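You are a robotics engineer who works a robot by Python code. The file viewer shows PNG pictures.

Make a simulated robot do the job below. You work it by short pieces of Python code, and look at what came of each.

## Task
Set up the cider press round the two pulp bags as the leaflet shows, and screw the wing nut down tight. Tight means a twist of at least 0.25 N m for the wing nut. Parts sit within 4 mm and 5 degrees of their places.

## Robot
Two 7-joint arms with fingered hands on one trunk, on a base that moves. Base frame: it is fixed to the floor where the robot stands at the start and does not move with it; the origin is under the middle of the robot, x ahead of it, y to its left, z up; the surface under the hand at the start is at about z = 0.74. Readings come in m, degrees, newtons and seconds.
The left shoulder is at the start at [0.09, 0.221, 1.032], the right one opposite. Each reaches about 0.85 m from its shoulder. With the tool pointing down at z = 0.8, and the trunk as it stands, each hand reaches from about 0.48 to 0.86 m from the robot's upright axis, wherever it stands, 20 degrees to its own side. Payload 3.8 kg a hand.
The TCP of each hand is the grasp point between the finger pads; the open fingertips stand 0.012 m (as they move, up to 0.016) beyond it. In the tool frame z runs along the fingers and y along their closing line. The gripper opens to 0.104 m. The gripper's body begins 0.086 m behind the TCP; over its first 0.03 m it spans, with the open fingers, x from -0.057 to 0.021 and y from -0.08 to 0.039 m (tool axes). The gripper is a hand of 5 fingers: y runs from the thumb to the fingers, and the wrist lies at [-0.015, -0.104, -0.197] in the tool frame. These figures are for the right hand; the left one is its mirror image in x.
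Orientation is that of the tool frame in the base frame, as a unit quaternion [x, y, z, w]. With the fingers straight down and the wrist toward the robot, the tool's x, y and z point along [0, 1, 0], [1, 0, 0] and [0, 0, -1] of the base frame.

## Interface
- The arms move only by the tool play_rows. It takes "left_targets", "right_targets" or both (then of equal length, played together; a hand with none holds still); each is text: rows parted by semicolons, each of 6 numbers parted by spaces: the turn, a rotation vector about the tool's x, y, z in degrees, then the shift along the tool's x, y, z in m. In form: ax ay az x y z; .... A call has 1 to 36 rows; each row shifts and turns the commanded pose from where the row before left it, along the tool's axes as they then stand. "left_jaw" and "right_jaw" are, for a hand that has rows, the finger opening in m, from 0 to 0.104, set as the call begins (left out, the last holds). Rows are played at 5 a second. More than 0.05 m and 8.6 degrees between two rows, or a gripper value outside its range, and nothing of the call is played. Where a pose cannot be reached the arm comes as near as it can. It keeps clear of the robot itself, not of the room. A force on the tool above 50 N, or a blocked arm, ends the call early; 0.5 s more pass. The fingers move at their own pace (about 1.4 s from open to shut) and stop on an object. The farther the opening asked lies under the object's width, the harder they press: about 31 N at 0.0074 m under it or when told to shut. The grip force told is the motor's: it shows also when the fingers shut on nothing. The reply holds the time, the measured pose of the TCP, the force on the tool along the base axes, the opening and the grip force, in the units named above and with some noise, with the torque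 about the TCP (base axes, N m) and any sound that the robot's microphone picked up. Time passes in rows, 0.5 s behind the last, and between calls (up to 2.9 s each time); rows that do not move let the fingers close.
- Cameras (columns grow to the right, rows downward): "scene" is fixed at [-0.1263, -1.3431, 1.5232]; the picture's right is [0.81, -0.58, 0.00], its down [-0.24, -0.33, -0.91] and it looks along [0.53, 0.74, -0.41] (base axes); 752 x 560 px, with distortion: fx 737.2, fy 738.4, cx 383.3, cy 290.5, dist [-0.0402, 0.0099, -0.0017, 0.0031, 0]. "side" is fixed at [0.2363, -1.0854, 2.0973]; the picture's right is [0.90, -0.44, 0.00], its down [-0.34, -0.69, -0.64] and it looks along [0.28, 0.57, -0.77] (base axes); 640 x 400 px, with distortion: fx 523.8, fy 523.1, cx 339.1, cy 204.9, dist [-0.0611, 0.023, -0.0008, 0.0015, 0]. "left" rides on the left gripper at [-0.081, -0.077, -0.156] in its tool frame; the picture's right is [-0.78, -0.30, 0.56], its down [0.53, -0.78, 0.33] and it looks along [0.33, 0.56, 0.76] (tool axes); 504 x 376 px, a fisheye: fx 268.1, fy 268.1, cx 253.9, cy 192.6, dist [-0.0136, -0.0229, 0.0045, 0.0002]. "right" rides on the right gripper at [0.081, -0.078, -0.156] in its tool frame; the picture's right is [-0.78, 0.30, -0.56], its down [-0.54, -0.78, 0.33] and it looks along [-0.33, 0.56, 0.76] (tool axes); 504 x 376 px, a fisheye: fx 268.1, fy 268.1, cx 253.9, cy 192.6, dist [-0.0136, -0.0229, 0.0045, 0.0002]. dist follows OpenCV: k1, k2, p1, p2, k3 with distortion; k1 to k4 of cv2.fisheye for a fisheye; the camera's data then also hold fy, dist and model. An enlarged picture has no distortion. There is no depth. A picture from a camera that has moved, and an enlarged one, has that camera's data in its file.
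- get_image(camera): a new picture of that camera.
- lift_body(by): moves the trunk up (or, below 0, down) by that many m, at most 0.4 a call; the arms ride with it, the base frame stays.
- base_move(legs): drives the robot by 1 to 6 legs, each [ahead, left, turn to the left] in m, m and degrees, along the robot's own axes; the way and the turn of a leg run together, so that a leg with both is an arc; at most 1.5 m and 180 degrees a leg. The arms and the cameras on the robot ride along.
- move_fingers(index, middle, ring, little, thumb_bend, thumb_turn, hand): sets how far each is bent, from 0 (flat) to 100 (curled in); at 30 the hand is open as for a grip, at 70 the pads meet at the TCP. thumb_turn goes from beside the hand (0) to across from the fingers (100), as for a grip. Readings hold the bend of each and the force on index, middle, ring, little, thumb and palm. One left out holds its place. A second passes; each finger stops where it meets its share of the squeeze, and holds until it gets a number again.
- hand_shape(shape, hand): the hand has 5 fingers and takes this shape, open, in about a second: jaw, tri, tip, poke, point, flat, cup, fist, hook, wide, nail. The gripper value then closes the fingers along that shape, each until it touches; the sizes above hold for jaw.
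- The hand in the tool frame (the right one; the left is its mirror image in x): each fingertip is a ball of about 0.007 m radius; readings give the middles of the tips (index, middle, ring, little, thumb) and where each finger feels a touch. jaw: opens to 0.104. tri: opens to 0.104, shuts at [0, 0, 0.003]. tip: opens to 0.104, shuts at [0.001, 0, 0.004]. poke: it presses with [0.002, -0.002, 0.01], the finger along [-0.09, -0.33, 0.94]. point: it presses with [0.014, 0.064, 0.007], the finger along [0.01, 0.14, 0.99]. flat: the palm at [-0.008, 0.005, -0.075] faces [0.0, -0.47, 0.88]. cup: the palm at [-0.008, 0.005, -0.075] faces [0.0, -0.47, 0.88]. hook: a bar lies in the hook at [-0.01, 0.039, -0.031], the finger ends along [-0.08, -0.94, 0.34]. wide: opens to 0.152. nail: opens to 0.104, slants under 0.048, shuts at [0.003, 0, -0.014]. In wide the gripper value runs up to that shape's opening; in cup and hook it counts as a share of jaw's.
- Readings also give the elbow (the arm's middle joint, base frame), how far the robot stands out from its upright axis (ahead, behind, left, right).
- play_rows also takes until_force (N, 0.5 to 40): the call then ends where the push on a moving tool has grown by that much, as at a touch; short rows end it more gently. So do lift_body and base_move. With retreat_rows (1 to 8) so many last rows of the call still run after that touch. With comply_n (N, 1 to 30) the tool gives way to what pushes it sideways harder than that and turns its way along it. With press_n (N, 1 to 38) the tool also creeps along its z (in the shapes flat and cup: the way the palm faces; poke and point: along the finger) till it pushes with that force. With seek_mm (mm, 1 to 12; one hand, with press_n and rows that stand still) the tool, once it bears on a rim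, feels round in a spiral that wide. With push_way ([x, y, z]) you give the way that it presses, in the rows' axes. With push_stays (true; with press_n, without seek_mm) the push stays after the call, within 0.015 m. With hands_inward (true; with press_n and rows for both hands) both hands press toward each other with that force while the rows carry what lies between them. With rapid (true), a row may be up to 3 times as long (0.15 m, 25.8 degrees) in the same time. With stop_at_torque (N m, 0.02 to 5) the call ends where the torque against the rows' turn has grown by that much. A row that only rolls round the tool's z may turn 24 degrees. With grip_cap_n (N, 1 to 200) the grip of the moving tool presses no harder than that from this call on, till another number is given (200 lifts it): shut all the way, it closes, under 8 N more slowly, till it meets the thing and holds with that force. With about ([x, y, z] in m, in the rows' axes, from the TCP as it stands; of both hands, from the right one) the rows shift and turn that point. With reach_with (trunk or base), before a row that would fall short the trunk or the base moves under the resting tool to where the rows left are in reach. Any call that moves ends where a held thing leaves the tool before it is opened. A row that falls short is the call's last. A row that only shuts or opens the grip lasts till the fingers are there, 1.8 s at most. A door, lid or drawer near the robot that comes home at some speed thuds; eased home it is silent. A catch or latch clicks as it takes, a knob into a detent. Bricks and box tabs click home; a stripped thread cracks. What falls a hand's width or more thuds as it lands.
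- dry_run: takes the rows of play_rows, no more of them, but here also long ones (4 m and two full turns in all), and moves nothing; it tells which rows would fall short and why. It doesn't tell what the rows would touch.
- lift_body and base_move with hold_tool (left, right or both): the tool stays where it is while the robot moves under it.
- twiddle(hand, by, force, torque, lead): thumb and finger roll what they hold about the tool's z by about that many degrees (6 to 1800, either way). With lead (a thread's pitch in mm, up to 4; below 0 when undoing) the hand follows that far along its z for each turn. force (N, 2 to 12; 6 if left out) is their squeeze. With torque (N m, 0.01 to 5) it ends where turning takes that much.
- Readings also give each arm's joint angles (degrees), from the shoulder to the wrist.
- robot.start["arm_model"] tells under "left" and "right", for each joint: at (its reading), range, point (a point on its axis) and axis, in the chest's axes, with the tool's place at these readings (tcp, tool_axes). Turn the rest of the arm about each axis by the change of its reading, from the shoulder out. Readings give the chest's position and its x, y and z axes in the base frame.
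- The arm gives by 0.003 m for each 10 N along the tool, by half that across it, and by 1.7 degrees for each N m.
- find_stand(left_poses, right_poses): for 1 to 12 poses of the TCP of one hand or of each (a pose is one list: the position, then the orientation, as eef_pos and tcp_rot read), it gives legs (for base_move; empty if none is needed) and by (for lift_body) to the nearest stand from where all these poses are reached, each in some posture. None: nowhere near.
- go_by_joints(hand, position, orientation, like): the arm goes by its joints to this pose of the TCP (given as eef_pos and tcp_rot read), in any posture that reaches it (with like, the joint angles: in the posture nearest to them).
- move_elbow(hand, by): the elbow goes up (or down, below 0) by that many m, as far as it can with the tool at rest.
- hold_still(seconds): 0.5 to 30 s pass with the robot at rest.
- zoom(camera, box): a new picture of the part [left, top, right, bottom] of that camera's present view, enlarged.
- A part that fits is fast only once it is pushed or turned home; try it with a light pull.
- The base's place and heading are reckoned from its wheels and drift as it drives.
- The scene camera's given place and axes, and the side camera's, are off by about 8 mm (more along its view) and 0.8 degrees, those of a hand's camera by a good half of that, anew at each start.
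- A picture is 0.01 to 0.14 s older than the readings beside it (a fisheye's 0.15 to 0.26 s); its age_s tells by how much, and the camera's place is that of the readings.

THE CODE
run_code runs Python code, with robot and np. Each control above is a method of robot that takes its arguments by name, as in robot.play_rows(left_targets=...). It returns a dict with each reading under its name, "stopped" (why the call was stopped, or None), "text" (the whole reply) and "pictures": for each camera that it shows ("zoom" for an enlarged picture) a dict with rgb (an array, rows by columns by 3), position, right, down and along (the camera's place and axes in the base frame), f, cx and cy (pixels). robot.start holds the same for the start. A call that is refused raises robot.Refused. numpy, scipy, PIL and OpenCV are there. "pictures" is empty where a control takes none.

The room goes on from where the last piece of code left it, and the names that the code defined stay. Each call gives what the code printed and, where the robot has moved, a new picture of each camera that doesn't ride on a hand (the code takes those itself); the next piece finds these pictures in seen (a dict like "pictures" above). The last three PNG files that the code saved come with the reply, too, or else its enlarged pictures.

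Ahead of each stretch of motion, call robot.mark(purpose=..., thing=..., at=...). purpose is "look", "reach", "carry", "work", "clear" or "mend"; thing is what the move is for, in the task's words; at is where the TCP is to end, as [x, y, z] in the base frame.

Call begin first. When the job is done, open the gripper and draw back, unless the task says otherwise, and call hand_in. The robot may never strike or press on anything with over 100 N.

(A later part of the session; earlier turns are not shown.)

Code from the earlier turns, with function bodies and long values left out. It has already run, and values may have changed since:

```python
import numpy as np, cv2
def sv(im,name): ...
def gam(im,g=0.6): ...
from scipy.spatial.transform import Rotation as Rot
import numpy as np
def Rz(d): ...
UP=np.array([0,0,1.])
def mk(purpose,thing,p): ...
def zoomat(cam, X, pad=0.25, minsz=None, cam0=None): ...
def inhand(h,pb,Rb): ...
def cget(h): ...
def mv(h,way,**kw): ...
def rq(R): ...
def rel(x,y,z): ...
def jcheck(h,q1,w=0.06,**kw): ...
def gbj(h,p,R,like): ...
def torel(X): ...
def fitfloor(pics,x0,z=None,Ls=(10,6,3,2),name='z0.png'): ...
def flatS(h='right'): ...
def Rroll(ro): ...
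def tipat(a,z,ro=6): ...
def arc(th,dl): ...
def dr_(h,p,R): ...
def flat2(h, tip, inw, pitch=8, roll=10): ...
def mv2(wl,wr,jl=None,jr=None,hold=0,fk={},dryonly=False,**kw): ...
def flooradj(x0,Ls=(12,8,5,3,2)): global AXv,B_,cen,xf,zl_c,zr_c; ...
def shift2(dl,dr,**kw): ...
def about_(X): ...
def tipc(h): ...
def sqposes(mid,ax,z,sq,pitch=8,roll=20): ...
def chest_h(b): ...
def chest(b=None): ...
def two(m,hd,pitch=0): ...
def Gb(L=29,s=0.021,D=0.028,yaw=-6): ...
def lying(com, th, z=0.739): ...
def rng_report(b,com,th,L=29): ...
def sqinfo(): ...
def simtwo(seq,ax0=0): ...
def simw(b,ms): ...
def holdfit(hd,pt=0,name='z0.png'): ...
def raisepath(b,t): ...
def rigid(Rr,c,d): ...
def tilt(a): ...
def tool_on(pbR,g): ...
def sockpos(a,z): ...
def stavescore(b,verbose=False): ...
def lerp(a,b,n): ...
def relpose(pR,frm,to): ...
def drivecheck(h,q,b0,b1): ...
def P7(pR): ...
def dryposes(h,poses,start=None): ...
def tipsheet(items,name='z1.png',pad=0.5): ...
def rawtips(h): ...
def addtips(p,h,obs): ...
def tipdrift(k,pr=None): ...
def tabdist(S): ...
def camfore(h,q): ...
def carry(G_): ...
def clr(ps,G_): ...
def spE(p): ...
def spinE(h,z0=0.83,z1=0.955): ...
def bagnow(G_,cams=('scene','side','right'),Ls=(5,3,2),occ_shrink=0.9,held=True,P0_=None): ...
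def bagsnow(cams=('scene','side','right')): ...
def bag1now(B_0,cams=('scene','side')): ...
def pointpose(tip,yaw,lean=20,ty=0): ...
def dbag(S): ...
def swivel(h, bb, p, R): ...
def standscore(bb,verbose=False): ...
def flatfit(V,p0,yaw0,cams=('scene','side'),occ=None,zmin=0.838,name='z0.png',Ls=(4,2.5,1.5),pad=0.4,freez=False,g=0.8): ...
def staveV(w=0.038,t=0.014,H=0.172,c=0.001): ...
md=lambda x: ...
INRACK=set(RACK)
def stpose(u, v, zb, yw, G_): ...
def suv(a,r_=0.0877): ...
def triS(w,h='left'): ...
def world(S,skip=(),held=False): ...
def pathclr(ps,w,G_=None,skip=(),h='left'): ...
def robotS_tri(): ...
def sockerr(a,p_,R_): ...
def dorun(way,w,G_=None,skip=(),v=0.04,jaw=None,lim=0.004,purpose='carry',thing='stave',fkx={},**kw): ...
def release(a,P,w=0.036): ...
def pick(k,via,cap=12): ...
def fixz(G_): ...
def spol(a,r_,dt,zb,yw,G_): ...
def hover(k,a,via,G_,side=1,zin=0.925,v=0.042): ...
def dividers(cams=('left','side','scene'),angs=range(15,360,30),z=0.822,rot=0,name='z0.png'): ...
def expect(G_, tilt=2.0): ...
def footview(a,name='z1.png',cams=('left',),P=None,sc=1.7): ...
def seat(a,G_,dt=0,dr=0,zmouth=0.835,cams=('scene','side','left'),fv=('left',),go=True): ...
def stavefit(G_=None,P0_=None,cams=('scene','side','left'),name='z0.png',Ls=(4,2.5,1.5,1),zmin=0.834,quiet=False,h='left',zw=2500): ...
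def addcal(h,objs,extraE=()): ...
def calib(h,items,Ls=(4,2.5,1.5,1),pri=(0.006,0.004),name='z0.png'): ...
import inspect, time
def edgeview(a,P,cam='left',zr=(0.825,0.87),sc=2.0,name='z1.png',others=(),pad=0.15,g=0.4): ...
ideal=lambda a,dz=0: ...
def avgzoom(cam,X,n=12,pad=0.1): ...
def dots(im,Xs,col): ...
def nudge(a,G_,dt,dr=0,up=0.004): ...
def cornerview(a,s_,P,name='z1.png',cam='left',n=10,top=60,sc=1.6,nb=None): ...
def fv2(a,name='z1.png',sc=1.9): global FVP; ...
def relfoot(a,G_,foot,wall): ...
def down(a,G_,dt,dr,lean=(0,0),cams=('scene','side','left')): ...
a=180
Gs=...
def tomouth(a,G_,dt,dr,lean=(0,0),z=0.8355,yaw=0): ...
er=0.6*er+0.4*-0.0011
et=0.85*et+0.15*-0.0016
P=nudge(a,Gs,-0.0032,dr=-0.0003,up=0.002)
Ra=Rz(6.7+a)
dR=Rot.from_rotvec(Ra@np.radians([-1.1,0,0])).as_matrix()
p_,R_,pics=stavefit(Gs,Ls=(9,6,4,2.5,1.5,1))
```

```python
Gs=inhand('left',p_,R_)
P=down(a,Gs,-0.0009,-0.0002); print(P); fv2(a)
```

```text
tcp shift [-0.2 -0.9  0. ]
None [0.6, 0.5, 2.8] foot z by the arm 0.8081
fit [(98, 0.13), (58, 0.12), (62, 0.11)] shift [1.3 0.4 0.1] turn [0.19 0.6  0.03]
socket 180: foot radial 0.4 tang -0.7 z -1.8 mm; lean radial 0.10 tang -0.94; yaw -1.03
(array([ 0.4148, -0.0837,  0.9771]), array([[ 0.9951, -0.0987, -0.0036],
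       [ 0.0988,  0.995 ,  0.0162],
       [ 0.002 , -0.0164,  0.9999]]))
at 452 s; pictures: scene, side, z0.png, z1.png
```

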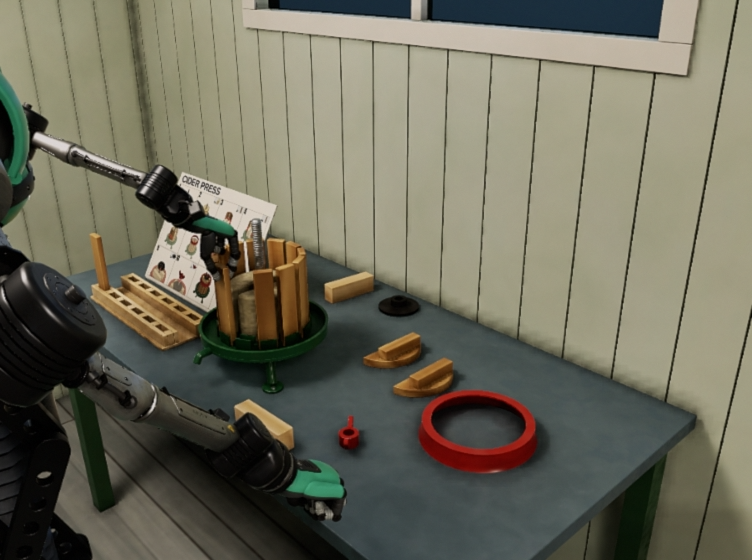

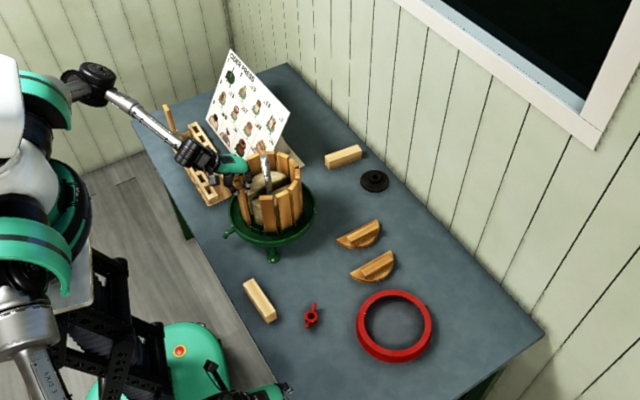

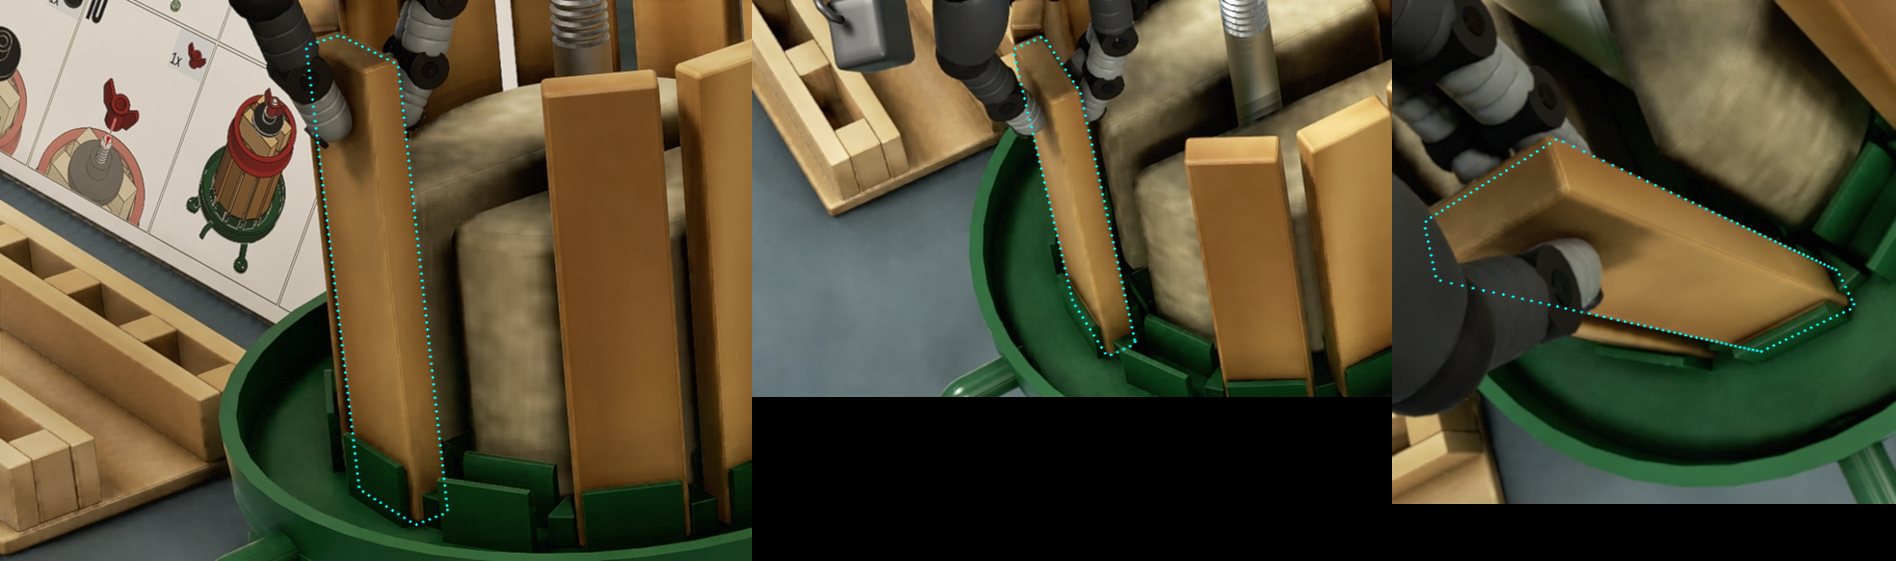

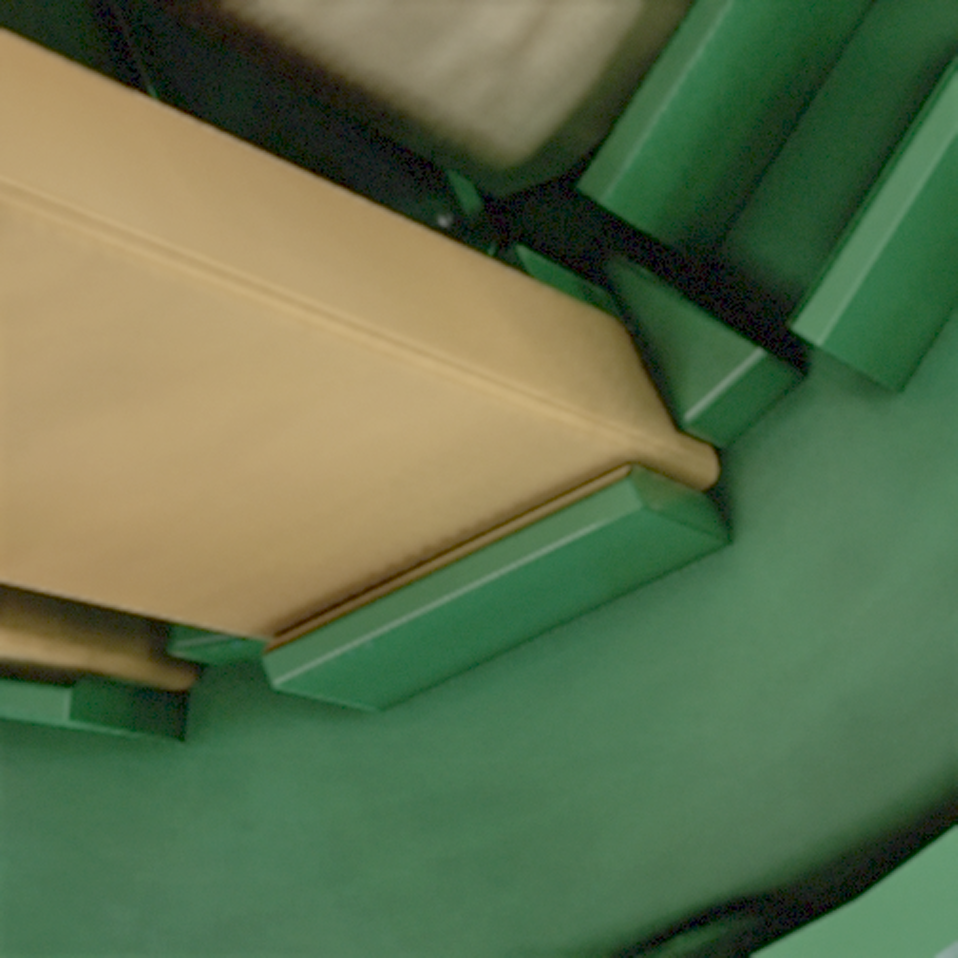

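```python
if release(a,ideal(a)):
    k='N5'; Gs=pick(k,via=[((-0.11,0.15,1.025),0.4),((-0.128,0.42,0.99),0.9)])
    print(Gs)
```

```text
released, force 0.1 w 0.035
17 {'h-staves': 0.01} 
left t=457.5 stop: None p [0.3105 0.4226 0.901 ] yaw 6.6 z [-0.001  0.    -1.   ] F [0.8, 0.5, 0.7] M [0.01, 0.0, -0.03] w 0.0357 g 0.1 [0.0, 0.0, 0.0, 0.0, 0.0, 0.1] q [4.9, 88.5, -66.2, 59.5, 20.6, 22.0, 82.8] 
   >> left joints allow a turn about the tool's z of: [30.0, -10.0]
   >> stops so far: 2
off [-2.2 -0.8  0. ]
0.0093 [6.2, 5.6, 0.0, 0.0, 11.6, 0.1]
fit [(16, 0.06), (59, 0.19), (71, 0.26)] shift [-3.6  1.5  0.2] turn [-1.46 -0.91 -0.14]
(array([ 0.0026, -0.002 , -0.0178]), array([[-0.0013,  0.9996,  0.0278],
       [ 0.9999,  0.0017, -0.0137],
       [-0.0137,  0.0277, -0.9995]]))
at 459 s; pictures: scene, side, z1.png
```

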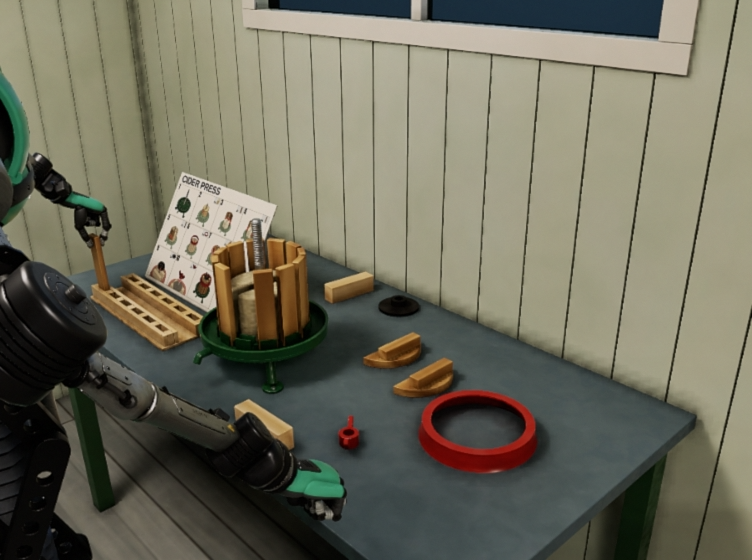

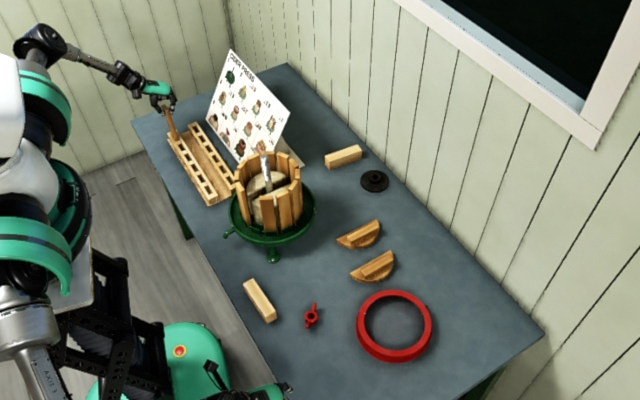

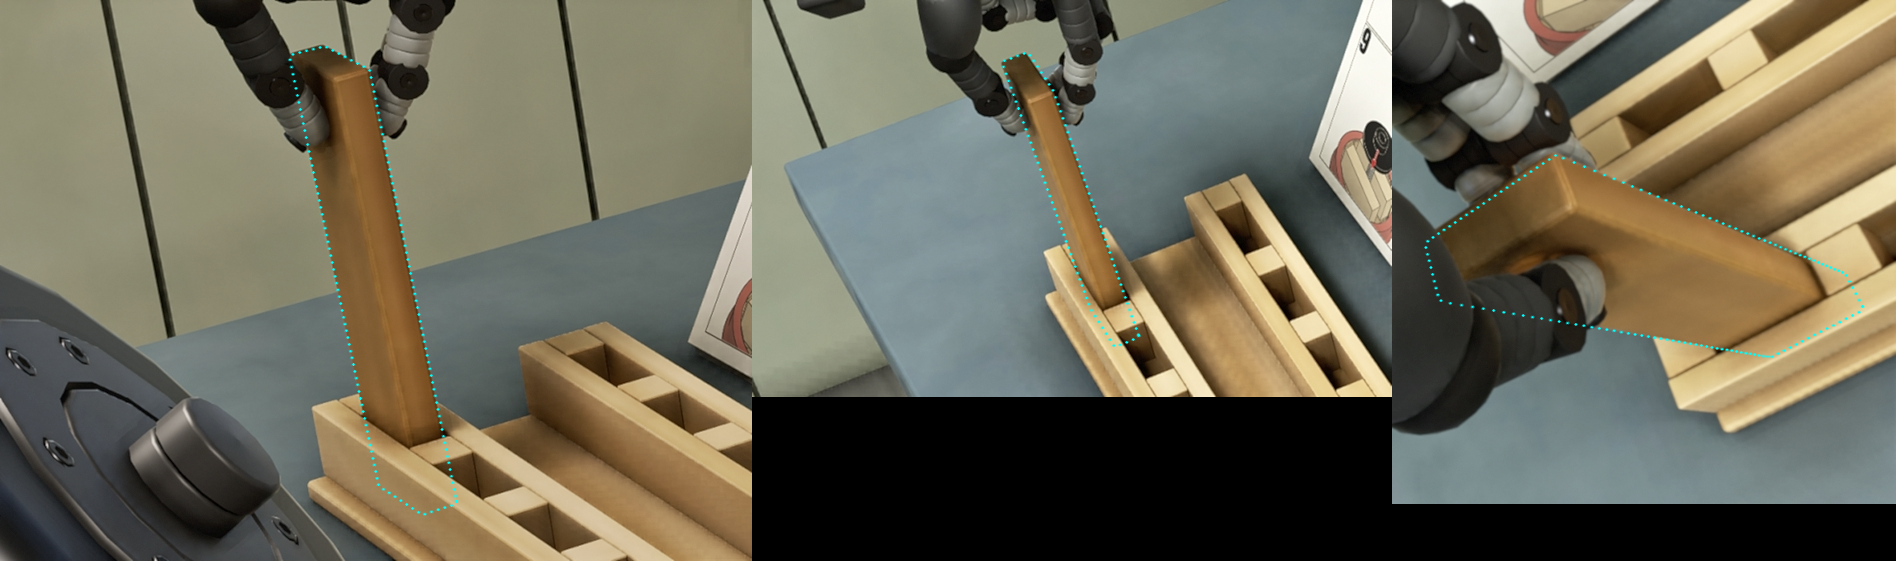

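```python
a=-150; yw=30
G_=expect(fixz(Gs),1.0); Ry_=Rot.from_euler('y',1.0,degrees=True).as_matrix(); G_=(Ry_@G_[0],Ry_@G_[1])
p_,R_=cget('left')
way=[(p_+0.05*UP,R_)]+[stpose(*x_[:3],x_[3]*yw,G_) for x_ in [(-0.135,0.41,0.835,0.1),(-0.15,0.13,0.875,0.5),(-0.138,-0.03,0.88,0.9)]]+[spol(a,0.115,0.0,0.865,yw,G_),spol(a,0.095,0.0,0.842,yw,G_)+(0.02,)]
r=dorun(way,0.012,G_,skip=(k,),v=0.042,lim=0.003)
if r is not None:
    INRACK.discard(k); p_,R_,pics=stavefit(G_,Ls=(7,4,2.5,1.5,1)); sockerr(a,p_,R_); Gs=inhand('left',p_,R_); fv2(a)
```

```text
19 {'h-staves': 0.009, 's-base': 0.01, 's-bag0': 0.017, 's-staves': 0.009} 
left t=463.5 stop: None p [ 0.4277 -0.1356  0.9954] yaw 36.7 z [ 0.004  0.018 -1.   ] F [0.2, 0.5, -0.4] M [-0.01, -0.04, 0.02] w 0.0086 g 11.3 [6.1, 5.6, 0.0, 0.1, 11.7, 0.0] q [62.4, 42.0, -89.5, 108.3, 30.1, -95.8, 114.2] 
   >> left_touch: [[-0.0095, 0.0057, 0.0035], [0.0086, 0.0064, 0.0041], -, -, [-0.0014, -0.0079, 0.0034]]
   >> left joints allow a turn about the tool's z of: [90.0, -70.0]
   >> stops so far: 2
fit [(154, 0.18), (73, 0.19), (102, 0.31)] shift [ 0.9 -1.4 -0.2] turn [ 0.9  -1.29  0.29]
socket -150: foot radial 5.4 tang 1.6 z 34.2 mm; lean radial 1.36 tang 0.07; yaw 0.24
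at 464 s; pictures: scene, side, z0.png, z1.png
```

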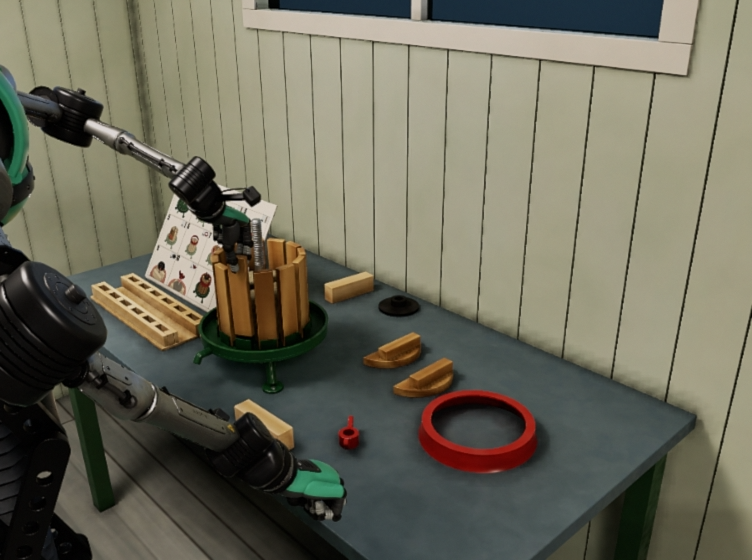

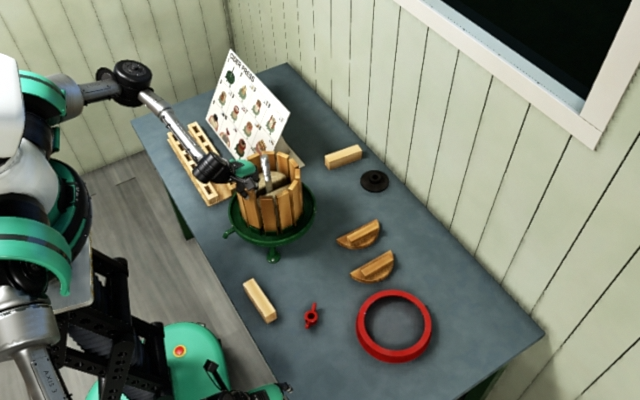

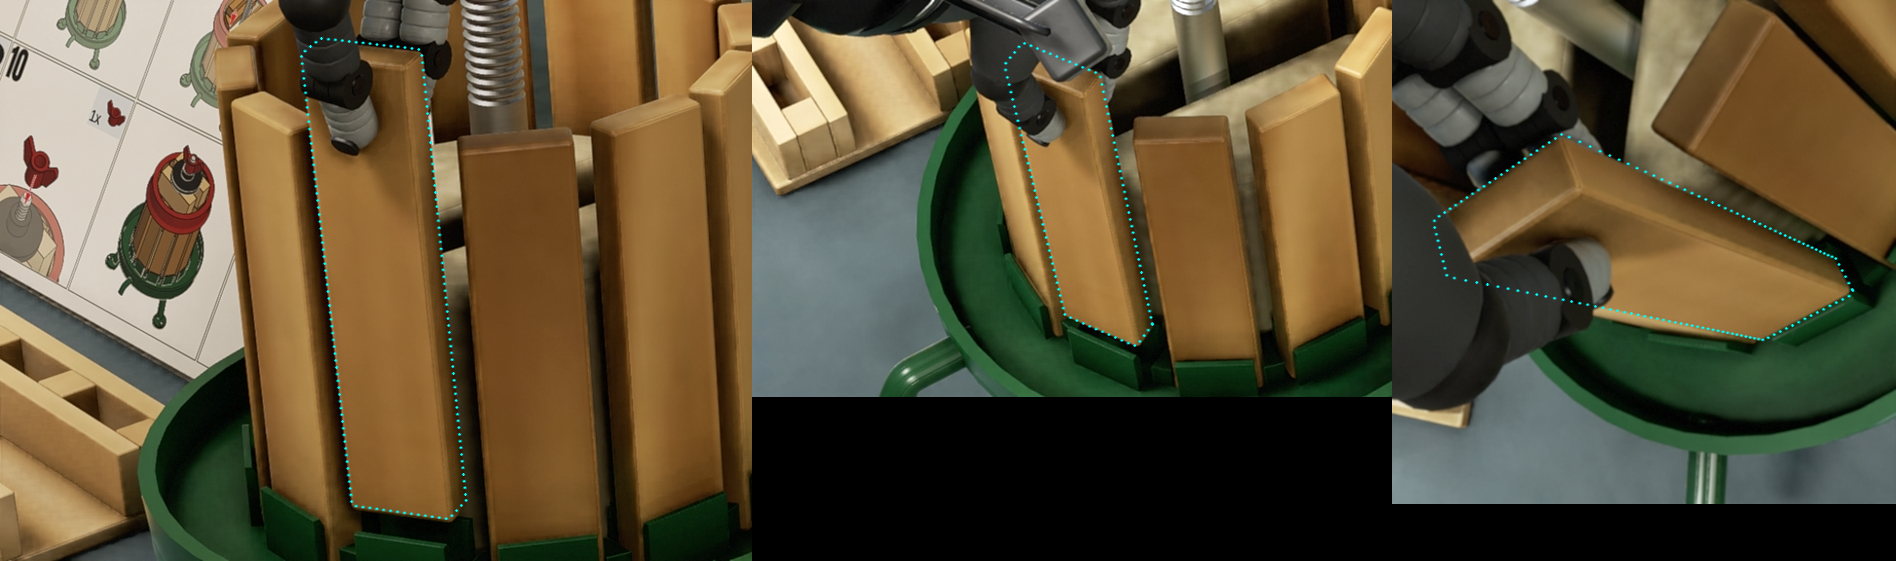

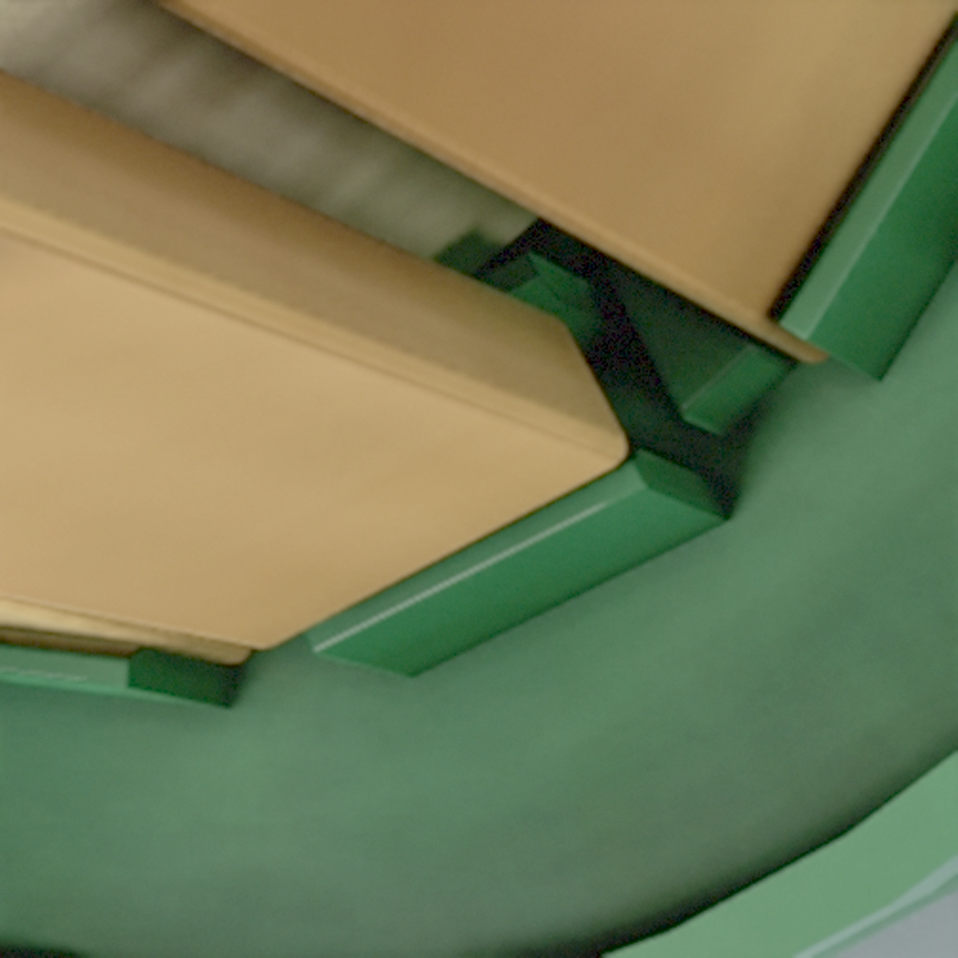

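```python
er,et=relfoot(a,Gs,[(266.2,651.2),(637.6,457.8)],[(314,653),(645,484)])
er=(er+0.0054)/2; et=0.6*et+0.4*0.0016; print(er,et)
tomouth(a,Gs,-et,-er,z=0.835)
```

```text
foot z 0.8441, width 36.9, wall 33.8 at [10.9 -0.5] rel radial 5.1 tang 1.6 yaw 0.3
0.005233163750370844 0.0015847840660912441
fit [(146, 0.11), (64, 0.08), (81, 0.37)] shift [0.2 1.4 0.1] turn [-0.36  0.11  0.55]
socket -150: foot radial -1.1 tang 1.0 z 24.0 mm; lean radial 1.22 tang -0.18; yaw 0.79
at 465 s; pictures: scene, side, z0.png, z1.png
```

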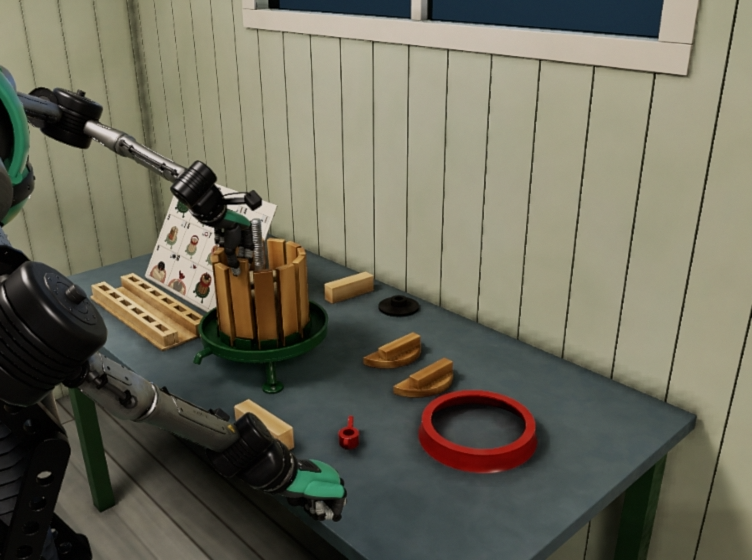

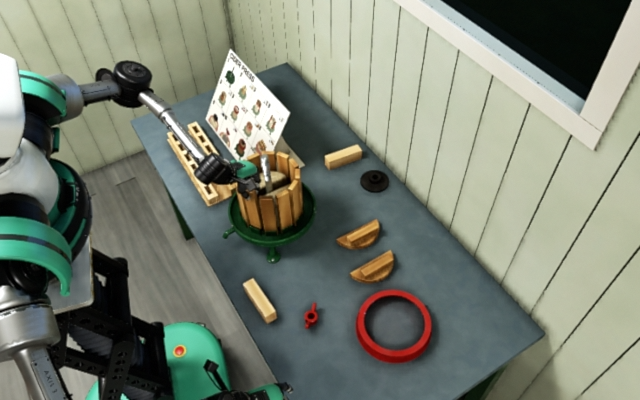

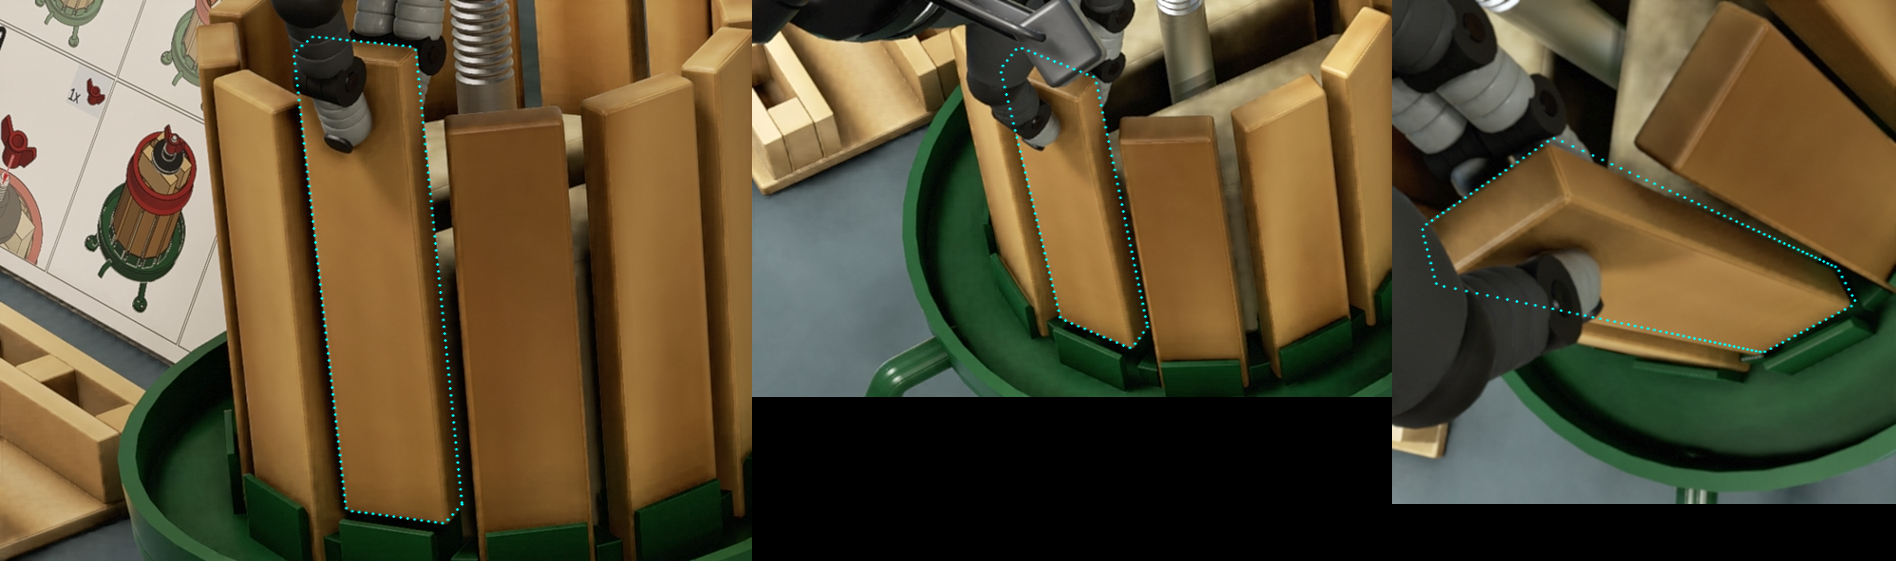

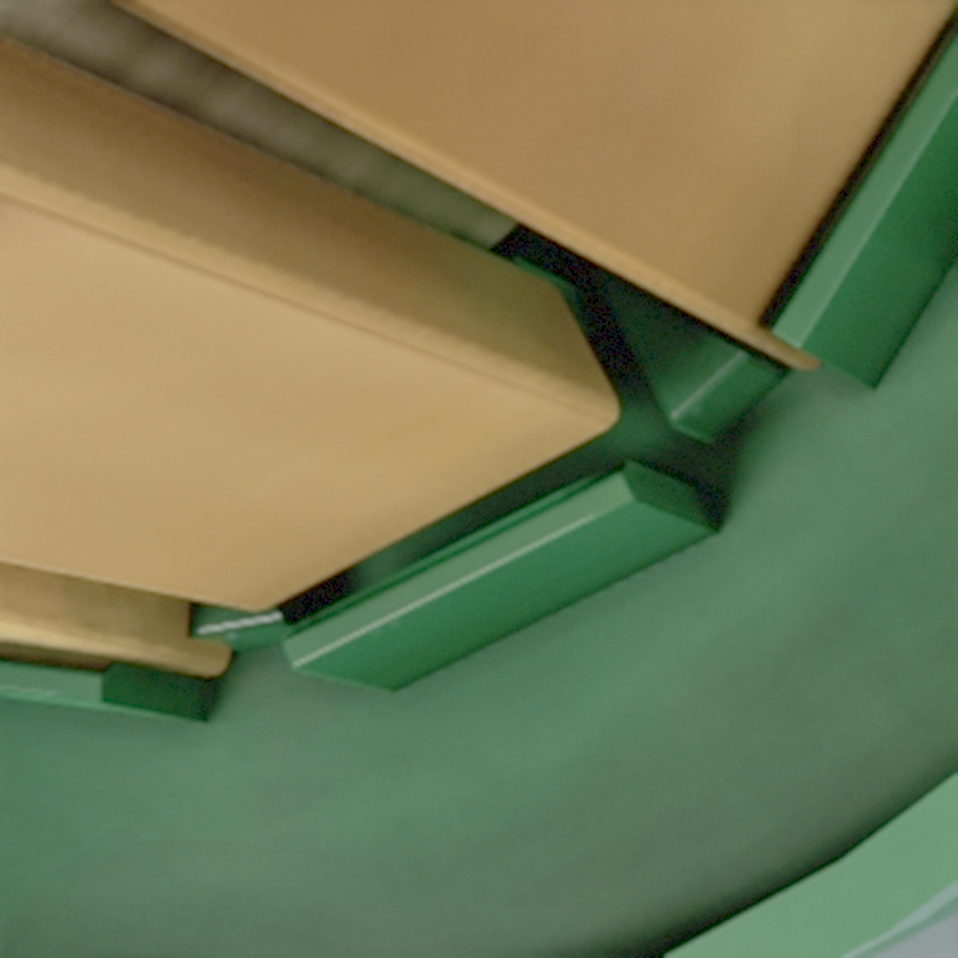

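```python
er,et=relfoot(a,Gs,[(260.7,613.5),(628.4,419.3)],[(293,668),(636,499)])
er=(er-0.0011)/2; et=0.7*et+0.3*0.001; print(er,et)
if abs(er)<0.003 and abs(et)<0.003:
    P=down(a,Gs,-et*0.8,-er*0.5); print(P); fv2(a)
```

```text
foot z 0.8339, width 36.9, wall 33.9 at [11. -2.] rel radial -1.1 tang 1.4 yaw 1.1
-0.0011245061668578196 0.0012511137807112234
tcp shift [ 0.6 -1.   0. ]
stopped in row 8 (le [0.1, -0.1, 1.4] foot z by the arm 0.8084
fit [(115, 0.14), (41, 0.32), (72, 0.21)] shift [0.1 1.5 0. ] turn [-1.71  1.38  0.53]
socket -150: foot radial 3.9 tang 1.6 z -1.5 mm; lean radial -0.61 tang -0.52; yaw 0.76
(array([ 0.4309, -0.1305,  0.9774]), array([[ 0.7937, -0.6083,  0.0031],
       [ 0.6082,  0.7936,  0.0136],
       [-0.0108, -0.0089,  0.9999]]))
at 467 s; pictures: scene, side, z0.png, z1.png
```

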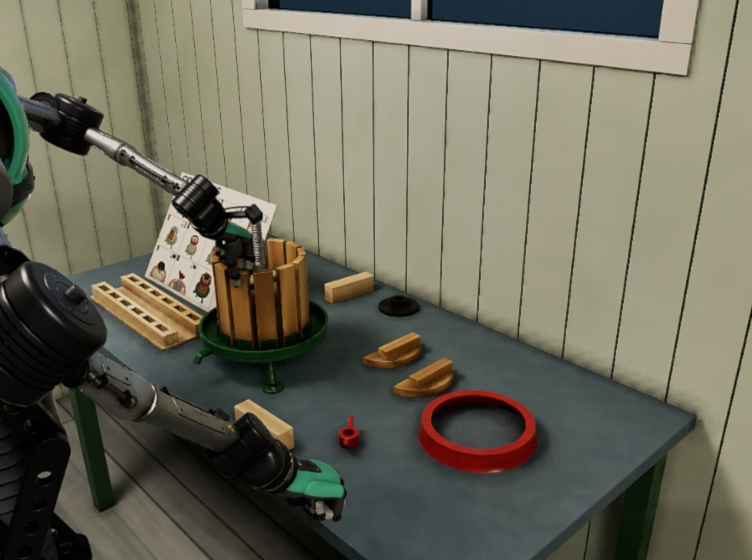

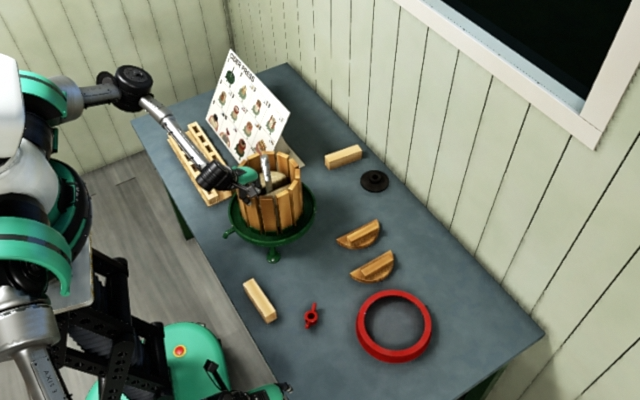

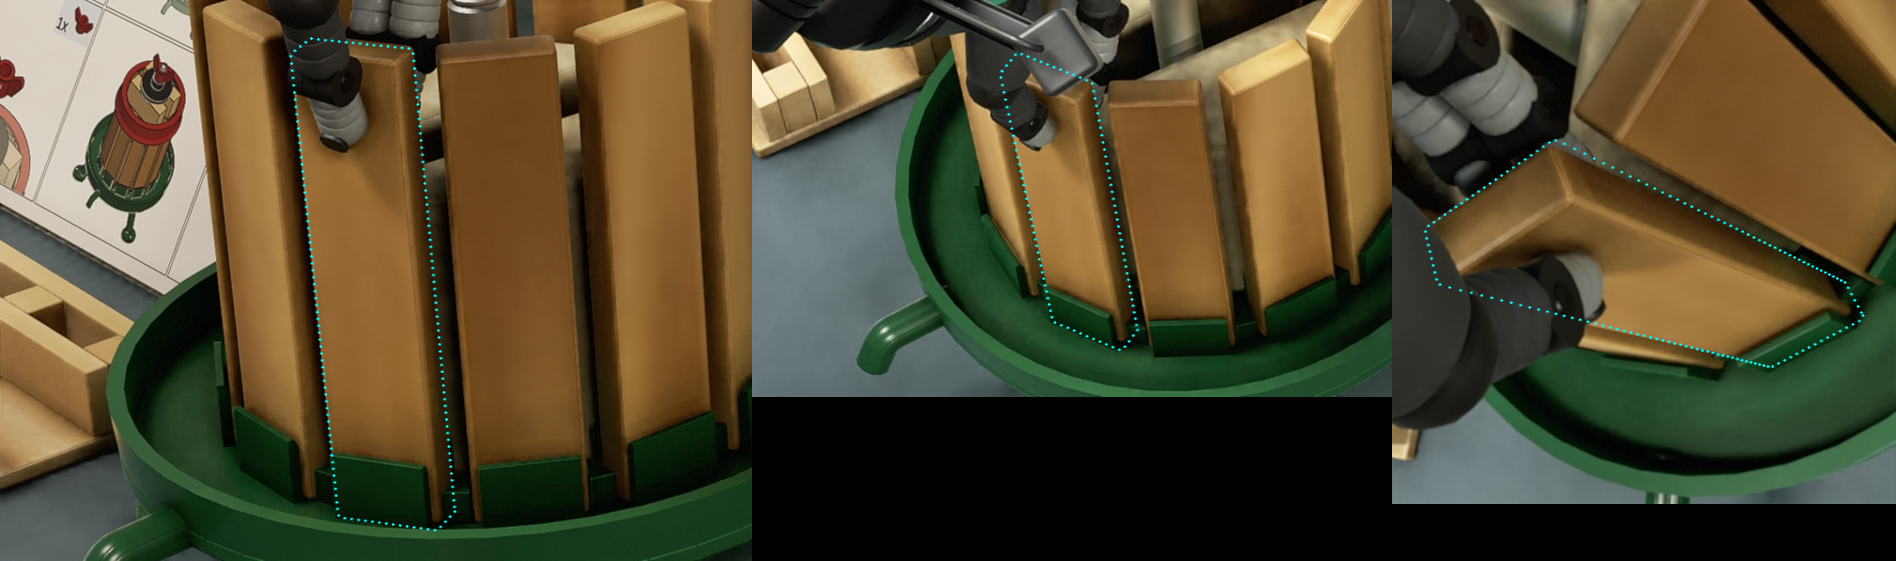

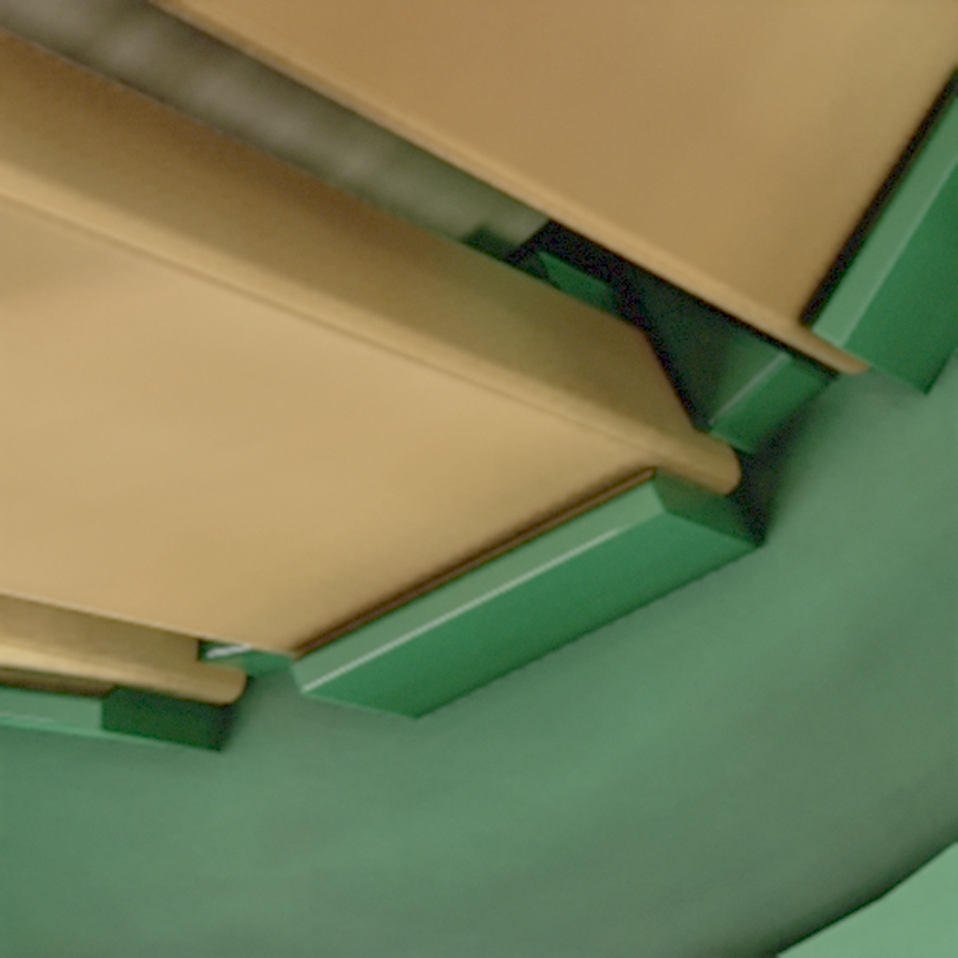

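```python
release(a,ideal(a))
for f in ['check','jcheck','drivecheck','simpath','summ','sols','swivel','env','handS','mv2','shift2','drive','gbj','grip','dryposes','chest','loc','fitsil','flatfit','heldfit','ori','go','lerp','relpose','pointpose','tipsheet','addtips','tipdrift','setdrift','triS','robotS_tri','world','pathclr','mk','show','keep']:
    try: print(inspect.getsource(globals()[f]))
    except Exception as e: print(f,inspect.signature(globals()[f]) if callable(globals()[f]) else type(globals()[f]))
HX=np.array([[0.6704+x_,-0.5607+y_,z_] for x_ in (-0.1,0.1) for y_ in (-0.1,0.1) for z_ in (0.74,0.77)])
p1=zoomat('scene',HX,pad=0.0); p2=zoomat('side',HX,pad=0.0)
sv(cv2.resize(gam(p1['rgb'],0.6),None,fx=2,fy=2,interpolation=cv2.INTER_CUBIC),'z0.png'); sv(cv2.resize(gam(p2['rgb'],0.6),None,fx=2,fy=2,interpolation=cv2.INTER_CUBIC),'z1.png')
```

```text
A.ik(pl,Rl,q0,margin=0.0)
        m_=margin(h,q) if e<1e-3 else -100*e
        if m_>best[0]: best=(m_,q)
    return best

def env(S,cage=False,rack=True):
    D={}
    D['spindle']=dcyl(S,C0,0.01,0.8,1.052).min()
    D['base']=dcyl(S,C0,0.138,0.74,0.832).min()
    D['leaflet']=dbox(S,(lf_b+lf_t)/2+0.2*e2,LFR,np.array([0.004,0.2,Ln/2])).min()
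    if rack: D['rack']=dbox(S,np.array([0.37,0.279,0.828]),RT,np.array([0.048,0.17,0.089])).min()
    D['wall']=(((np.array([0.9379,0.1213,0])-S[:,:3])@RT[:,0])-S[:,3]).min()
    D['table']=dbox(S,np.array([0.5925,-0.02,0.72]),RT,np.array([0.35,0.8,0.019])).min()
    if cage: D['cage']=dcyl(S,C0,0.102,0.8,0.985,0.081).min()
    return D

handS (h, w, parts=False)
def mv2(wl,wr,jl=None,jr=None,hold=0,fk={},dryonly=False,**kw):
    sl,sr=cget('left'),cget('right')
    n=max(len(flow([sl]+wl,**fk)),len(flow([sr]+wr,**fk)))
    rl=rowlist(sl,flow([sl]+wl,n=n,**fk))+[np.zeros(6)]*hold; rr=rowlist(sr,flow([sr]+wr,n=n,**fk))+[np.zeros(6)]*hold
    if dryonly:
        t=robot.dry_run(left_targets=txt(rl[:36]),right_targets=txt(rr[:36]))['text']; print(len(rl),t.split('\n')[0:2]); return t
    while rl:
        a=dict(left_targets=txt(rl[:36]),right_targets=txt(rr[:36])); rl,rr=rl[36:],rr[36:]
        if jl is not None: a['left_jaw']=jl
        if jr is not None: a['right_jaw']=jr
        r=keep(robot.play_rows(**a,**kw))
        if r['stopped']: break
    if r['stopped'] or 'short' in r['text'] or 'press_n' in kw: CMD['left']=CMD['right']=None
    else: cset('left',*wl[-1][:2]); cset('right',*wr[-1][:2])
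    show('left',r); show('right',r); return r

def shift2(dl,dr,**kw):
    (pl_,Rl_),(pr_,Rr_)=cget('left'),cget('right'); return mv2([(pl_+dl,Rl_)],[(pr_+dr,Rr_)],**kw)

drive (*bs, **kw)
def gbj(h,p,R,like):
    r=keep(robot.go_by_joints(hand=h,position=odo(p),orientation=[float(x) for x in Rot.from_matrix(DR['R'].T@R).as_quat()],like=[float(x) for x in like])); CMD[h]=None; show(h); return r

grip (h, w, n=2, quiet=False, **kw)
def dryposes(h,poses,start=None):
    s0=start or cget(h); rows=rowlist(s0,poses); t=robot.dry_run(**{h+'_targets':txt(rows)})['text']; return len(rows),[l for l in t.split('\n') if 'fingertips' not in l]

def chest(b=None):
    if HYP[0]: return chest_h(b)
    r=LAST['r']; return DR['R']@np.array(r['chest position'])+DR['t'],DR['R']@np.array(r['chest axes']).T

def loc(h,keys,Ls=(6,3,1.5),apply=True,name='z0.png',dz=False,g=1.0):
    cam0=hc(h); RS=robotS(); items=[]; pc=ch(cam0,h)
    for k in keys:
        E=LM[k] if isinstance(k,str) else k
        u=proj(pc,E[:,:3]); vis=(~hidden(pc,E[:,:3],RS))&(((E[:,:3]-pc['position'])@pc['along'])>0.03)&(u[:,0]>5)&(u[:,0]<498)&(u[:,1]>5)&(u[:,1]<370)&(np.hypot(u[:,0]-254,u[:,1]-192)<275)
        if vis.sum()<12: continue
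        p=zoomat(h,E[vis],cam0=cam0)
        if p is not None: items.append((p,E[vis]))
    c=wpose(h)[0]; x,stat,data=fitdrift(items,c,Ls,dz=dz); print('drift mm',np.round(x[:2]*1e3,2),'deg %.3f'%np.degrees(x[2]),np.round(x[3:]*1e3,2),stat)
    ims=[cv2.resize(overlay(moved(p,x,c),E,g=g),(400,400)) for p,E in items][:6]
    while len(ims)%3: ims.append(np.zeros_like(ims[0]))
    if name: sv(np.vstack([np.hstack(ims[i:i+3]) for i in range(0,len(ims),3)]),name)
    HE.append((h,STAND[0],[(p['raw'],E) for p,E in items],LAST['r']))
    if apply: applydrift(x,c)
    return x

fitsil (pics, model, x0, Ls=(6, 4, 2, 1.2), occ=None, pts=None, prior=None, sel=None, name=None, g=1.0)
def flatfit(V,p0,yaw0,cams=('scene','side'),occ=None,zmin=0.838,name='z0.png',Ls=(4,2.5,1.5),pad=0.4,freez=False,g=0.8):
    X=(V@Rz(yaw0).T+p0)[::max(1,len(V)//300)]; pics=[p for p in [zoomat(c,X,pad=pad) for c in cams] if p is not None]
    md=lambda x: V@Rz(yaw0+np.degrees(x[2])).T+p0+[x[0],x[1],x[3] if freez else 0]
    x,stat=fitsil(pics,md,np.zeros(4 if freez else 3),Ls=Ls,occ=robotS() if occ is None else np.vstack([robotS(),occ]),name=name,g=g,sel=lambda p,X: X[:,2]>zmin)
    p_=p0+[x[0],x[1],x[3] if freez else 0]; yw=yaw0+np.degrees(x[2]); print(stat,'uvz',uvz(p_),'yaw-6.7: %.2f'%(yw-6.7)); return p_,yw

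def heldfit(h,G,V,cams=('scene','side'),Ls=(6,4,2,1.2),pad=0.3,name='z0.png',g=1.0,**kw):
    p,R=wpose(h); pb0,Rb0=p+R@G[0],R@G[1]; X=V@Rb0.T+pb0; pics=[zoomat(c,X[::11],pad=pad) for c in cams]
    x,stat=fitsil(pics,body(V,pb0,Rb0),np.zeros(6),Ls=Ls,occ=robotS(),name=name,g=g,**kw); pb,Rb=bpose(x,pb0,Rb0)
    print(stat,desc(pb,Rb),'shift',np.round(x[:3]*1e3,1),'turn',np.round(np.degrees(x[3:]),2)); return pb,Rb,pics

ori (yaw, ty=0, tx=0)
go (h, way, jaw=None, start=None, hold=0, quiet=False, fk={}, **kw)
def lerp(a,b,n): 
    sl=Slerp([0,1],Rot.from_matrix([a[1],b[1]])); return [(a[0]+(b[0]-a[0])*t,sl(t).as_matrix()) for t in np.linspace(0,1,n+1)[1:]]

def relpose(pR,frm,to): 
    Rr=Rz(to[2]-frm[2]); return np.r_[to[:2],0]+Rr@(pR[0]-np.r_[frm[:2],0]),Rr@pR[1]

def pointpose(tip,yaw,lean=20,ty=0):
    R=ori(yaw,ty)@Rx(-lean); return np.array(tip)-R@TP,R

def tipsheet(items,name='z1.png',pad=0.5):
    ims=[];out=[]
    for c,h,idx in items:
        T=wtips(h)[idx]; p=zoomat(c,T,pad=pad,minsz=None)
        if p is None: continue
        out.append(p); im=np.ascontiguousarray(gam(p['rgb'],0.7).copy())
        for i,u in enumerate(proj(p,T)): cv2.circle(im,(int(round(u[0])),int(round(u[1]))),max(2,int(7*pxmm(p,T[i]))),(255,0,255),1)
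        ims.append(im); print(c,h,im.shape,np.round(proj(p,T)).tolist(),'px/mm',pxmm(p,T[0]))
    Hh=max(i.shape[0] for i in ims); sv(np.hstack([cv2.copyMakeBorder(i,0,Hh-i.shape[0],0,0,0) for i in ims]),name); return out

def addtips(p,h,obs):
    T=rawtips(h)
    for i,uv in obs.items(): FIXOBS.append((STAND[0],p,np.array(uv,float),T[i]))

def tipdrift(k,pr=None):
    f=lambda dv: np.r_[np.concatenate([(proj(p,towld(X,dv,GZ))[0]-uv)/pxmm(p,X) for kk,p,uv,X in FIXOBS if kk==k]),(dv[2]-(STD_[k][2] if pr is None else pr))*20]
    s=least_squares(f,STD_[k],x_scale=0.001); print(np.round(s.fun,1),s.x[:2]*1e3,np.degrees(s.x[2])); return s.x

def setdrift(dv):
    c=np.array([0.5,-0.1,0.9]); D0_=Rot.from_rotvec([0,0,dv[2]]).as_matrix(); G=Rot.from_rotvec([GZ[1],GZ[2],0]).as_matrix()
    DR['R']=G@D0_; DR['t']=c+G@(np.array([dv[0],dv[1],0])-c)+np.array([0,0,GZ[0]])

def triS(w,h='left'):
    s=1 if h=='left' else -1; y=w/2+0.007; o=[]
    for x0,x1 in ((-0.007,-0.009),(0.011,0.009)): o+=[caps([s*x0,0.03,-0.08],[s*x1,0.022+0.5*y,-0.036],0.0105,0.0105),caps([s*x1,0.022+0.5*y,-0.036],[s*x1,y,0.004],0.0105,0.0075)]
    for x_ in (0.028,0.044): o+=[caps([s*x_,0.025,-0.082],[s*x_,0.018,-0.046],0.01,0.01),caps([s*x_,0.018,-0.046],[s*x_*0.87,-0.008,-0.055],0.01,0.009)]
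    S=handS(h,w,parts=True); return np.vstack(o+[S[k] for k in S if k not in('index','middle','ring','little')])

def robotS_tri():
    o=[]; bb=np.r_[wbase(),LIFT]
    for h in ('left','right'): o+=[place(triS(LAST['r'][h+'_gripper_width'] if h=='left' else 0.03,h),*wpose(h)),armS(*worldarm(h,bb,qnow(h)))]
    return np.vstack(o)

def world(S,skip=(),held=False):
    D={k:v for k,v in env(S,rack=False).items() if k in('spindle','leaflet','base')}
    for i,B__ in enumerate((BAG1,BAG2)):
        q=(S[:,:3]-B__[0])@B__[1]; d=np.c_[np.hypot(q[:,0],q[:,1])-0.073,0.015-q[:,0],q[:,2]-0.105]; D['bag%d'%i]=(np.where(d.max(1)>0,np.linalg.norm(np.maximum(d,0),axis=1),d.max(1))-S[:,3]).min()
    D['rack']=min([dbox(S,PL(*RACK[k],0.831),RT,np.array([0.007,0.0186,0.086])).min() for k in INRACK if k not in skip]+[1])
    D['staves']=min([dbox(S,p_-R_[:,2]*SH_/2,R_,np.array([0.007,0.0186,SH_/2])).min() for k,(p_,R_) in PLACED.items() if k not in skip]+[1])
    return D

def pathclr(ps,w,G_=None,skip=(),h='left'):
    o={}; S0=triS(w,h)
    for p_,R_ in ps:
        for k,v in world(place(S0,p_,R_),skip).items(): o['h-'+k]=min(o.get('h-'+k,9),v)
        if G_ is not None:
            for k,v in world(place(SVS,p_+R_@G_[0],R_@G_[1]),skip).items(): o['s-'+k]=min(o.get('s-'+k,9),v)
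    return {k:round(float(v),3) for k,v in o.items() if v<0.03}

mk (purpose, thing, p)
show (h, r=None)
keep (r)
at 469 s; pictures: scene, side, z0.png, z1.png
```

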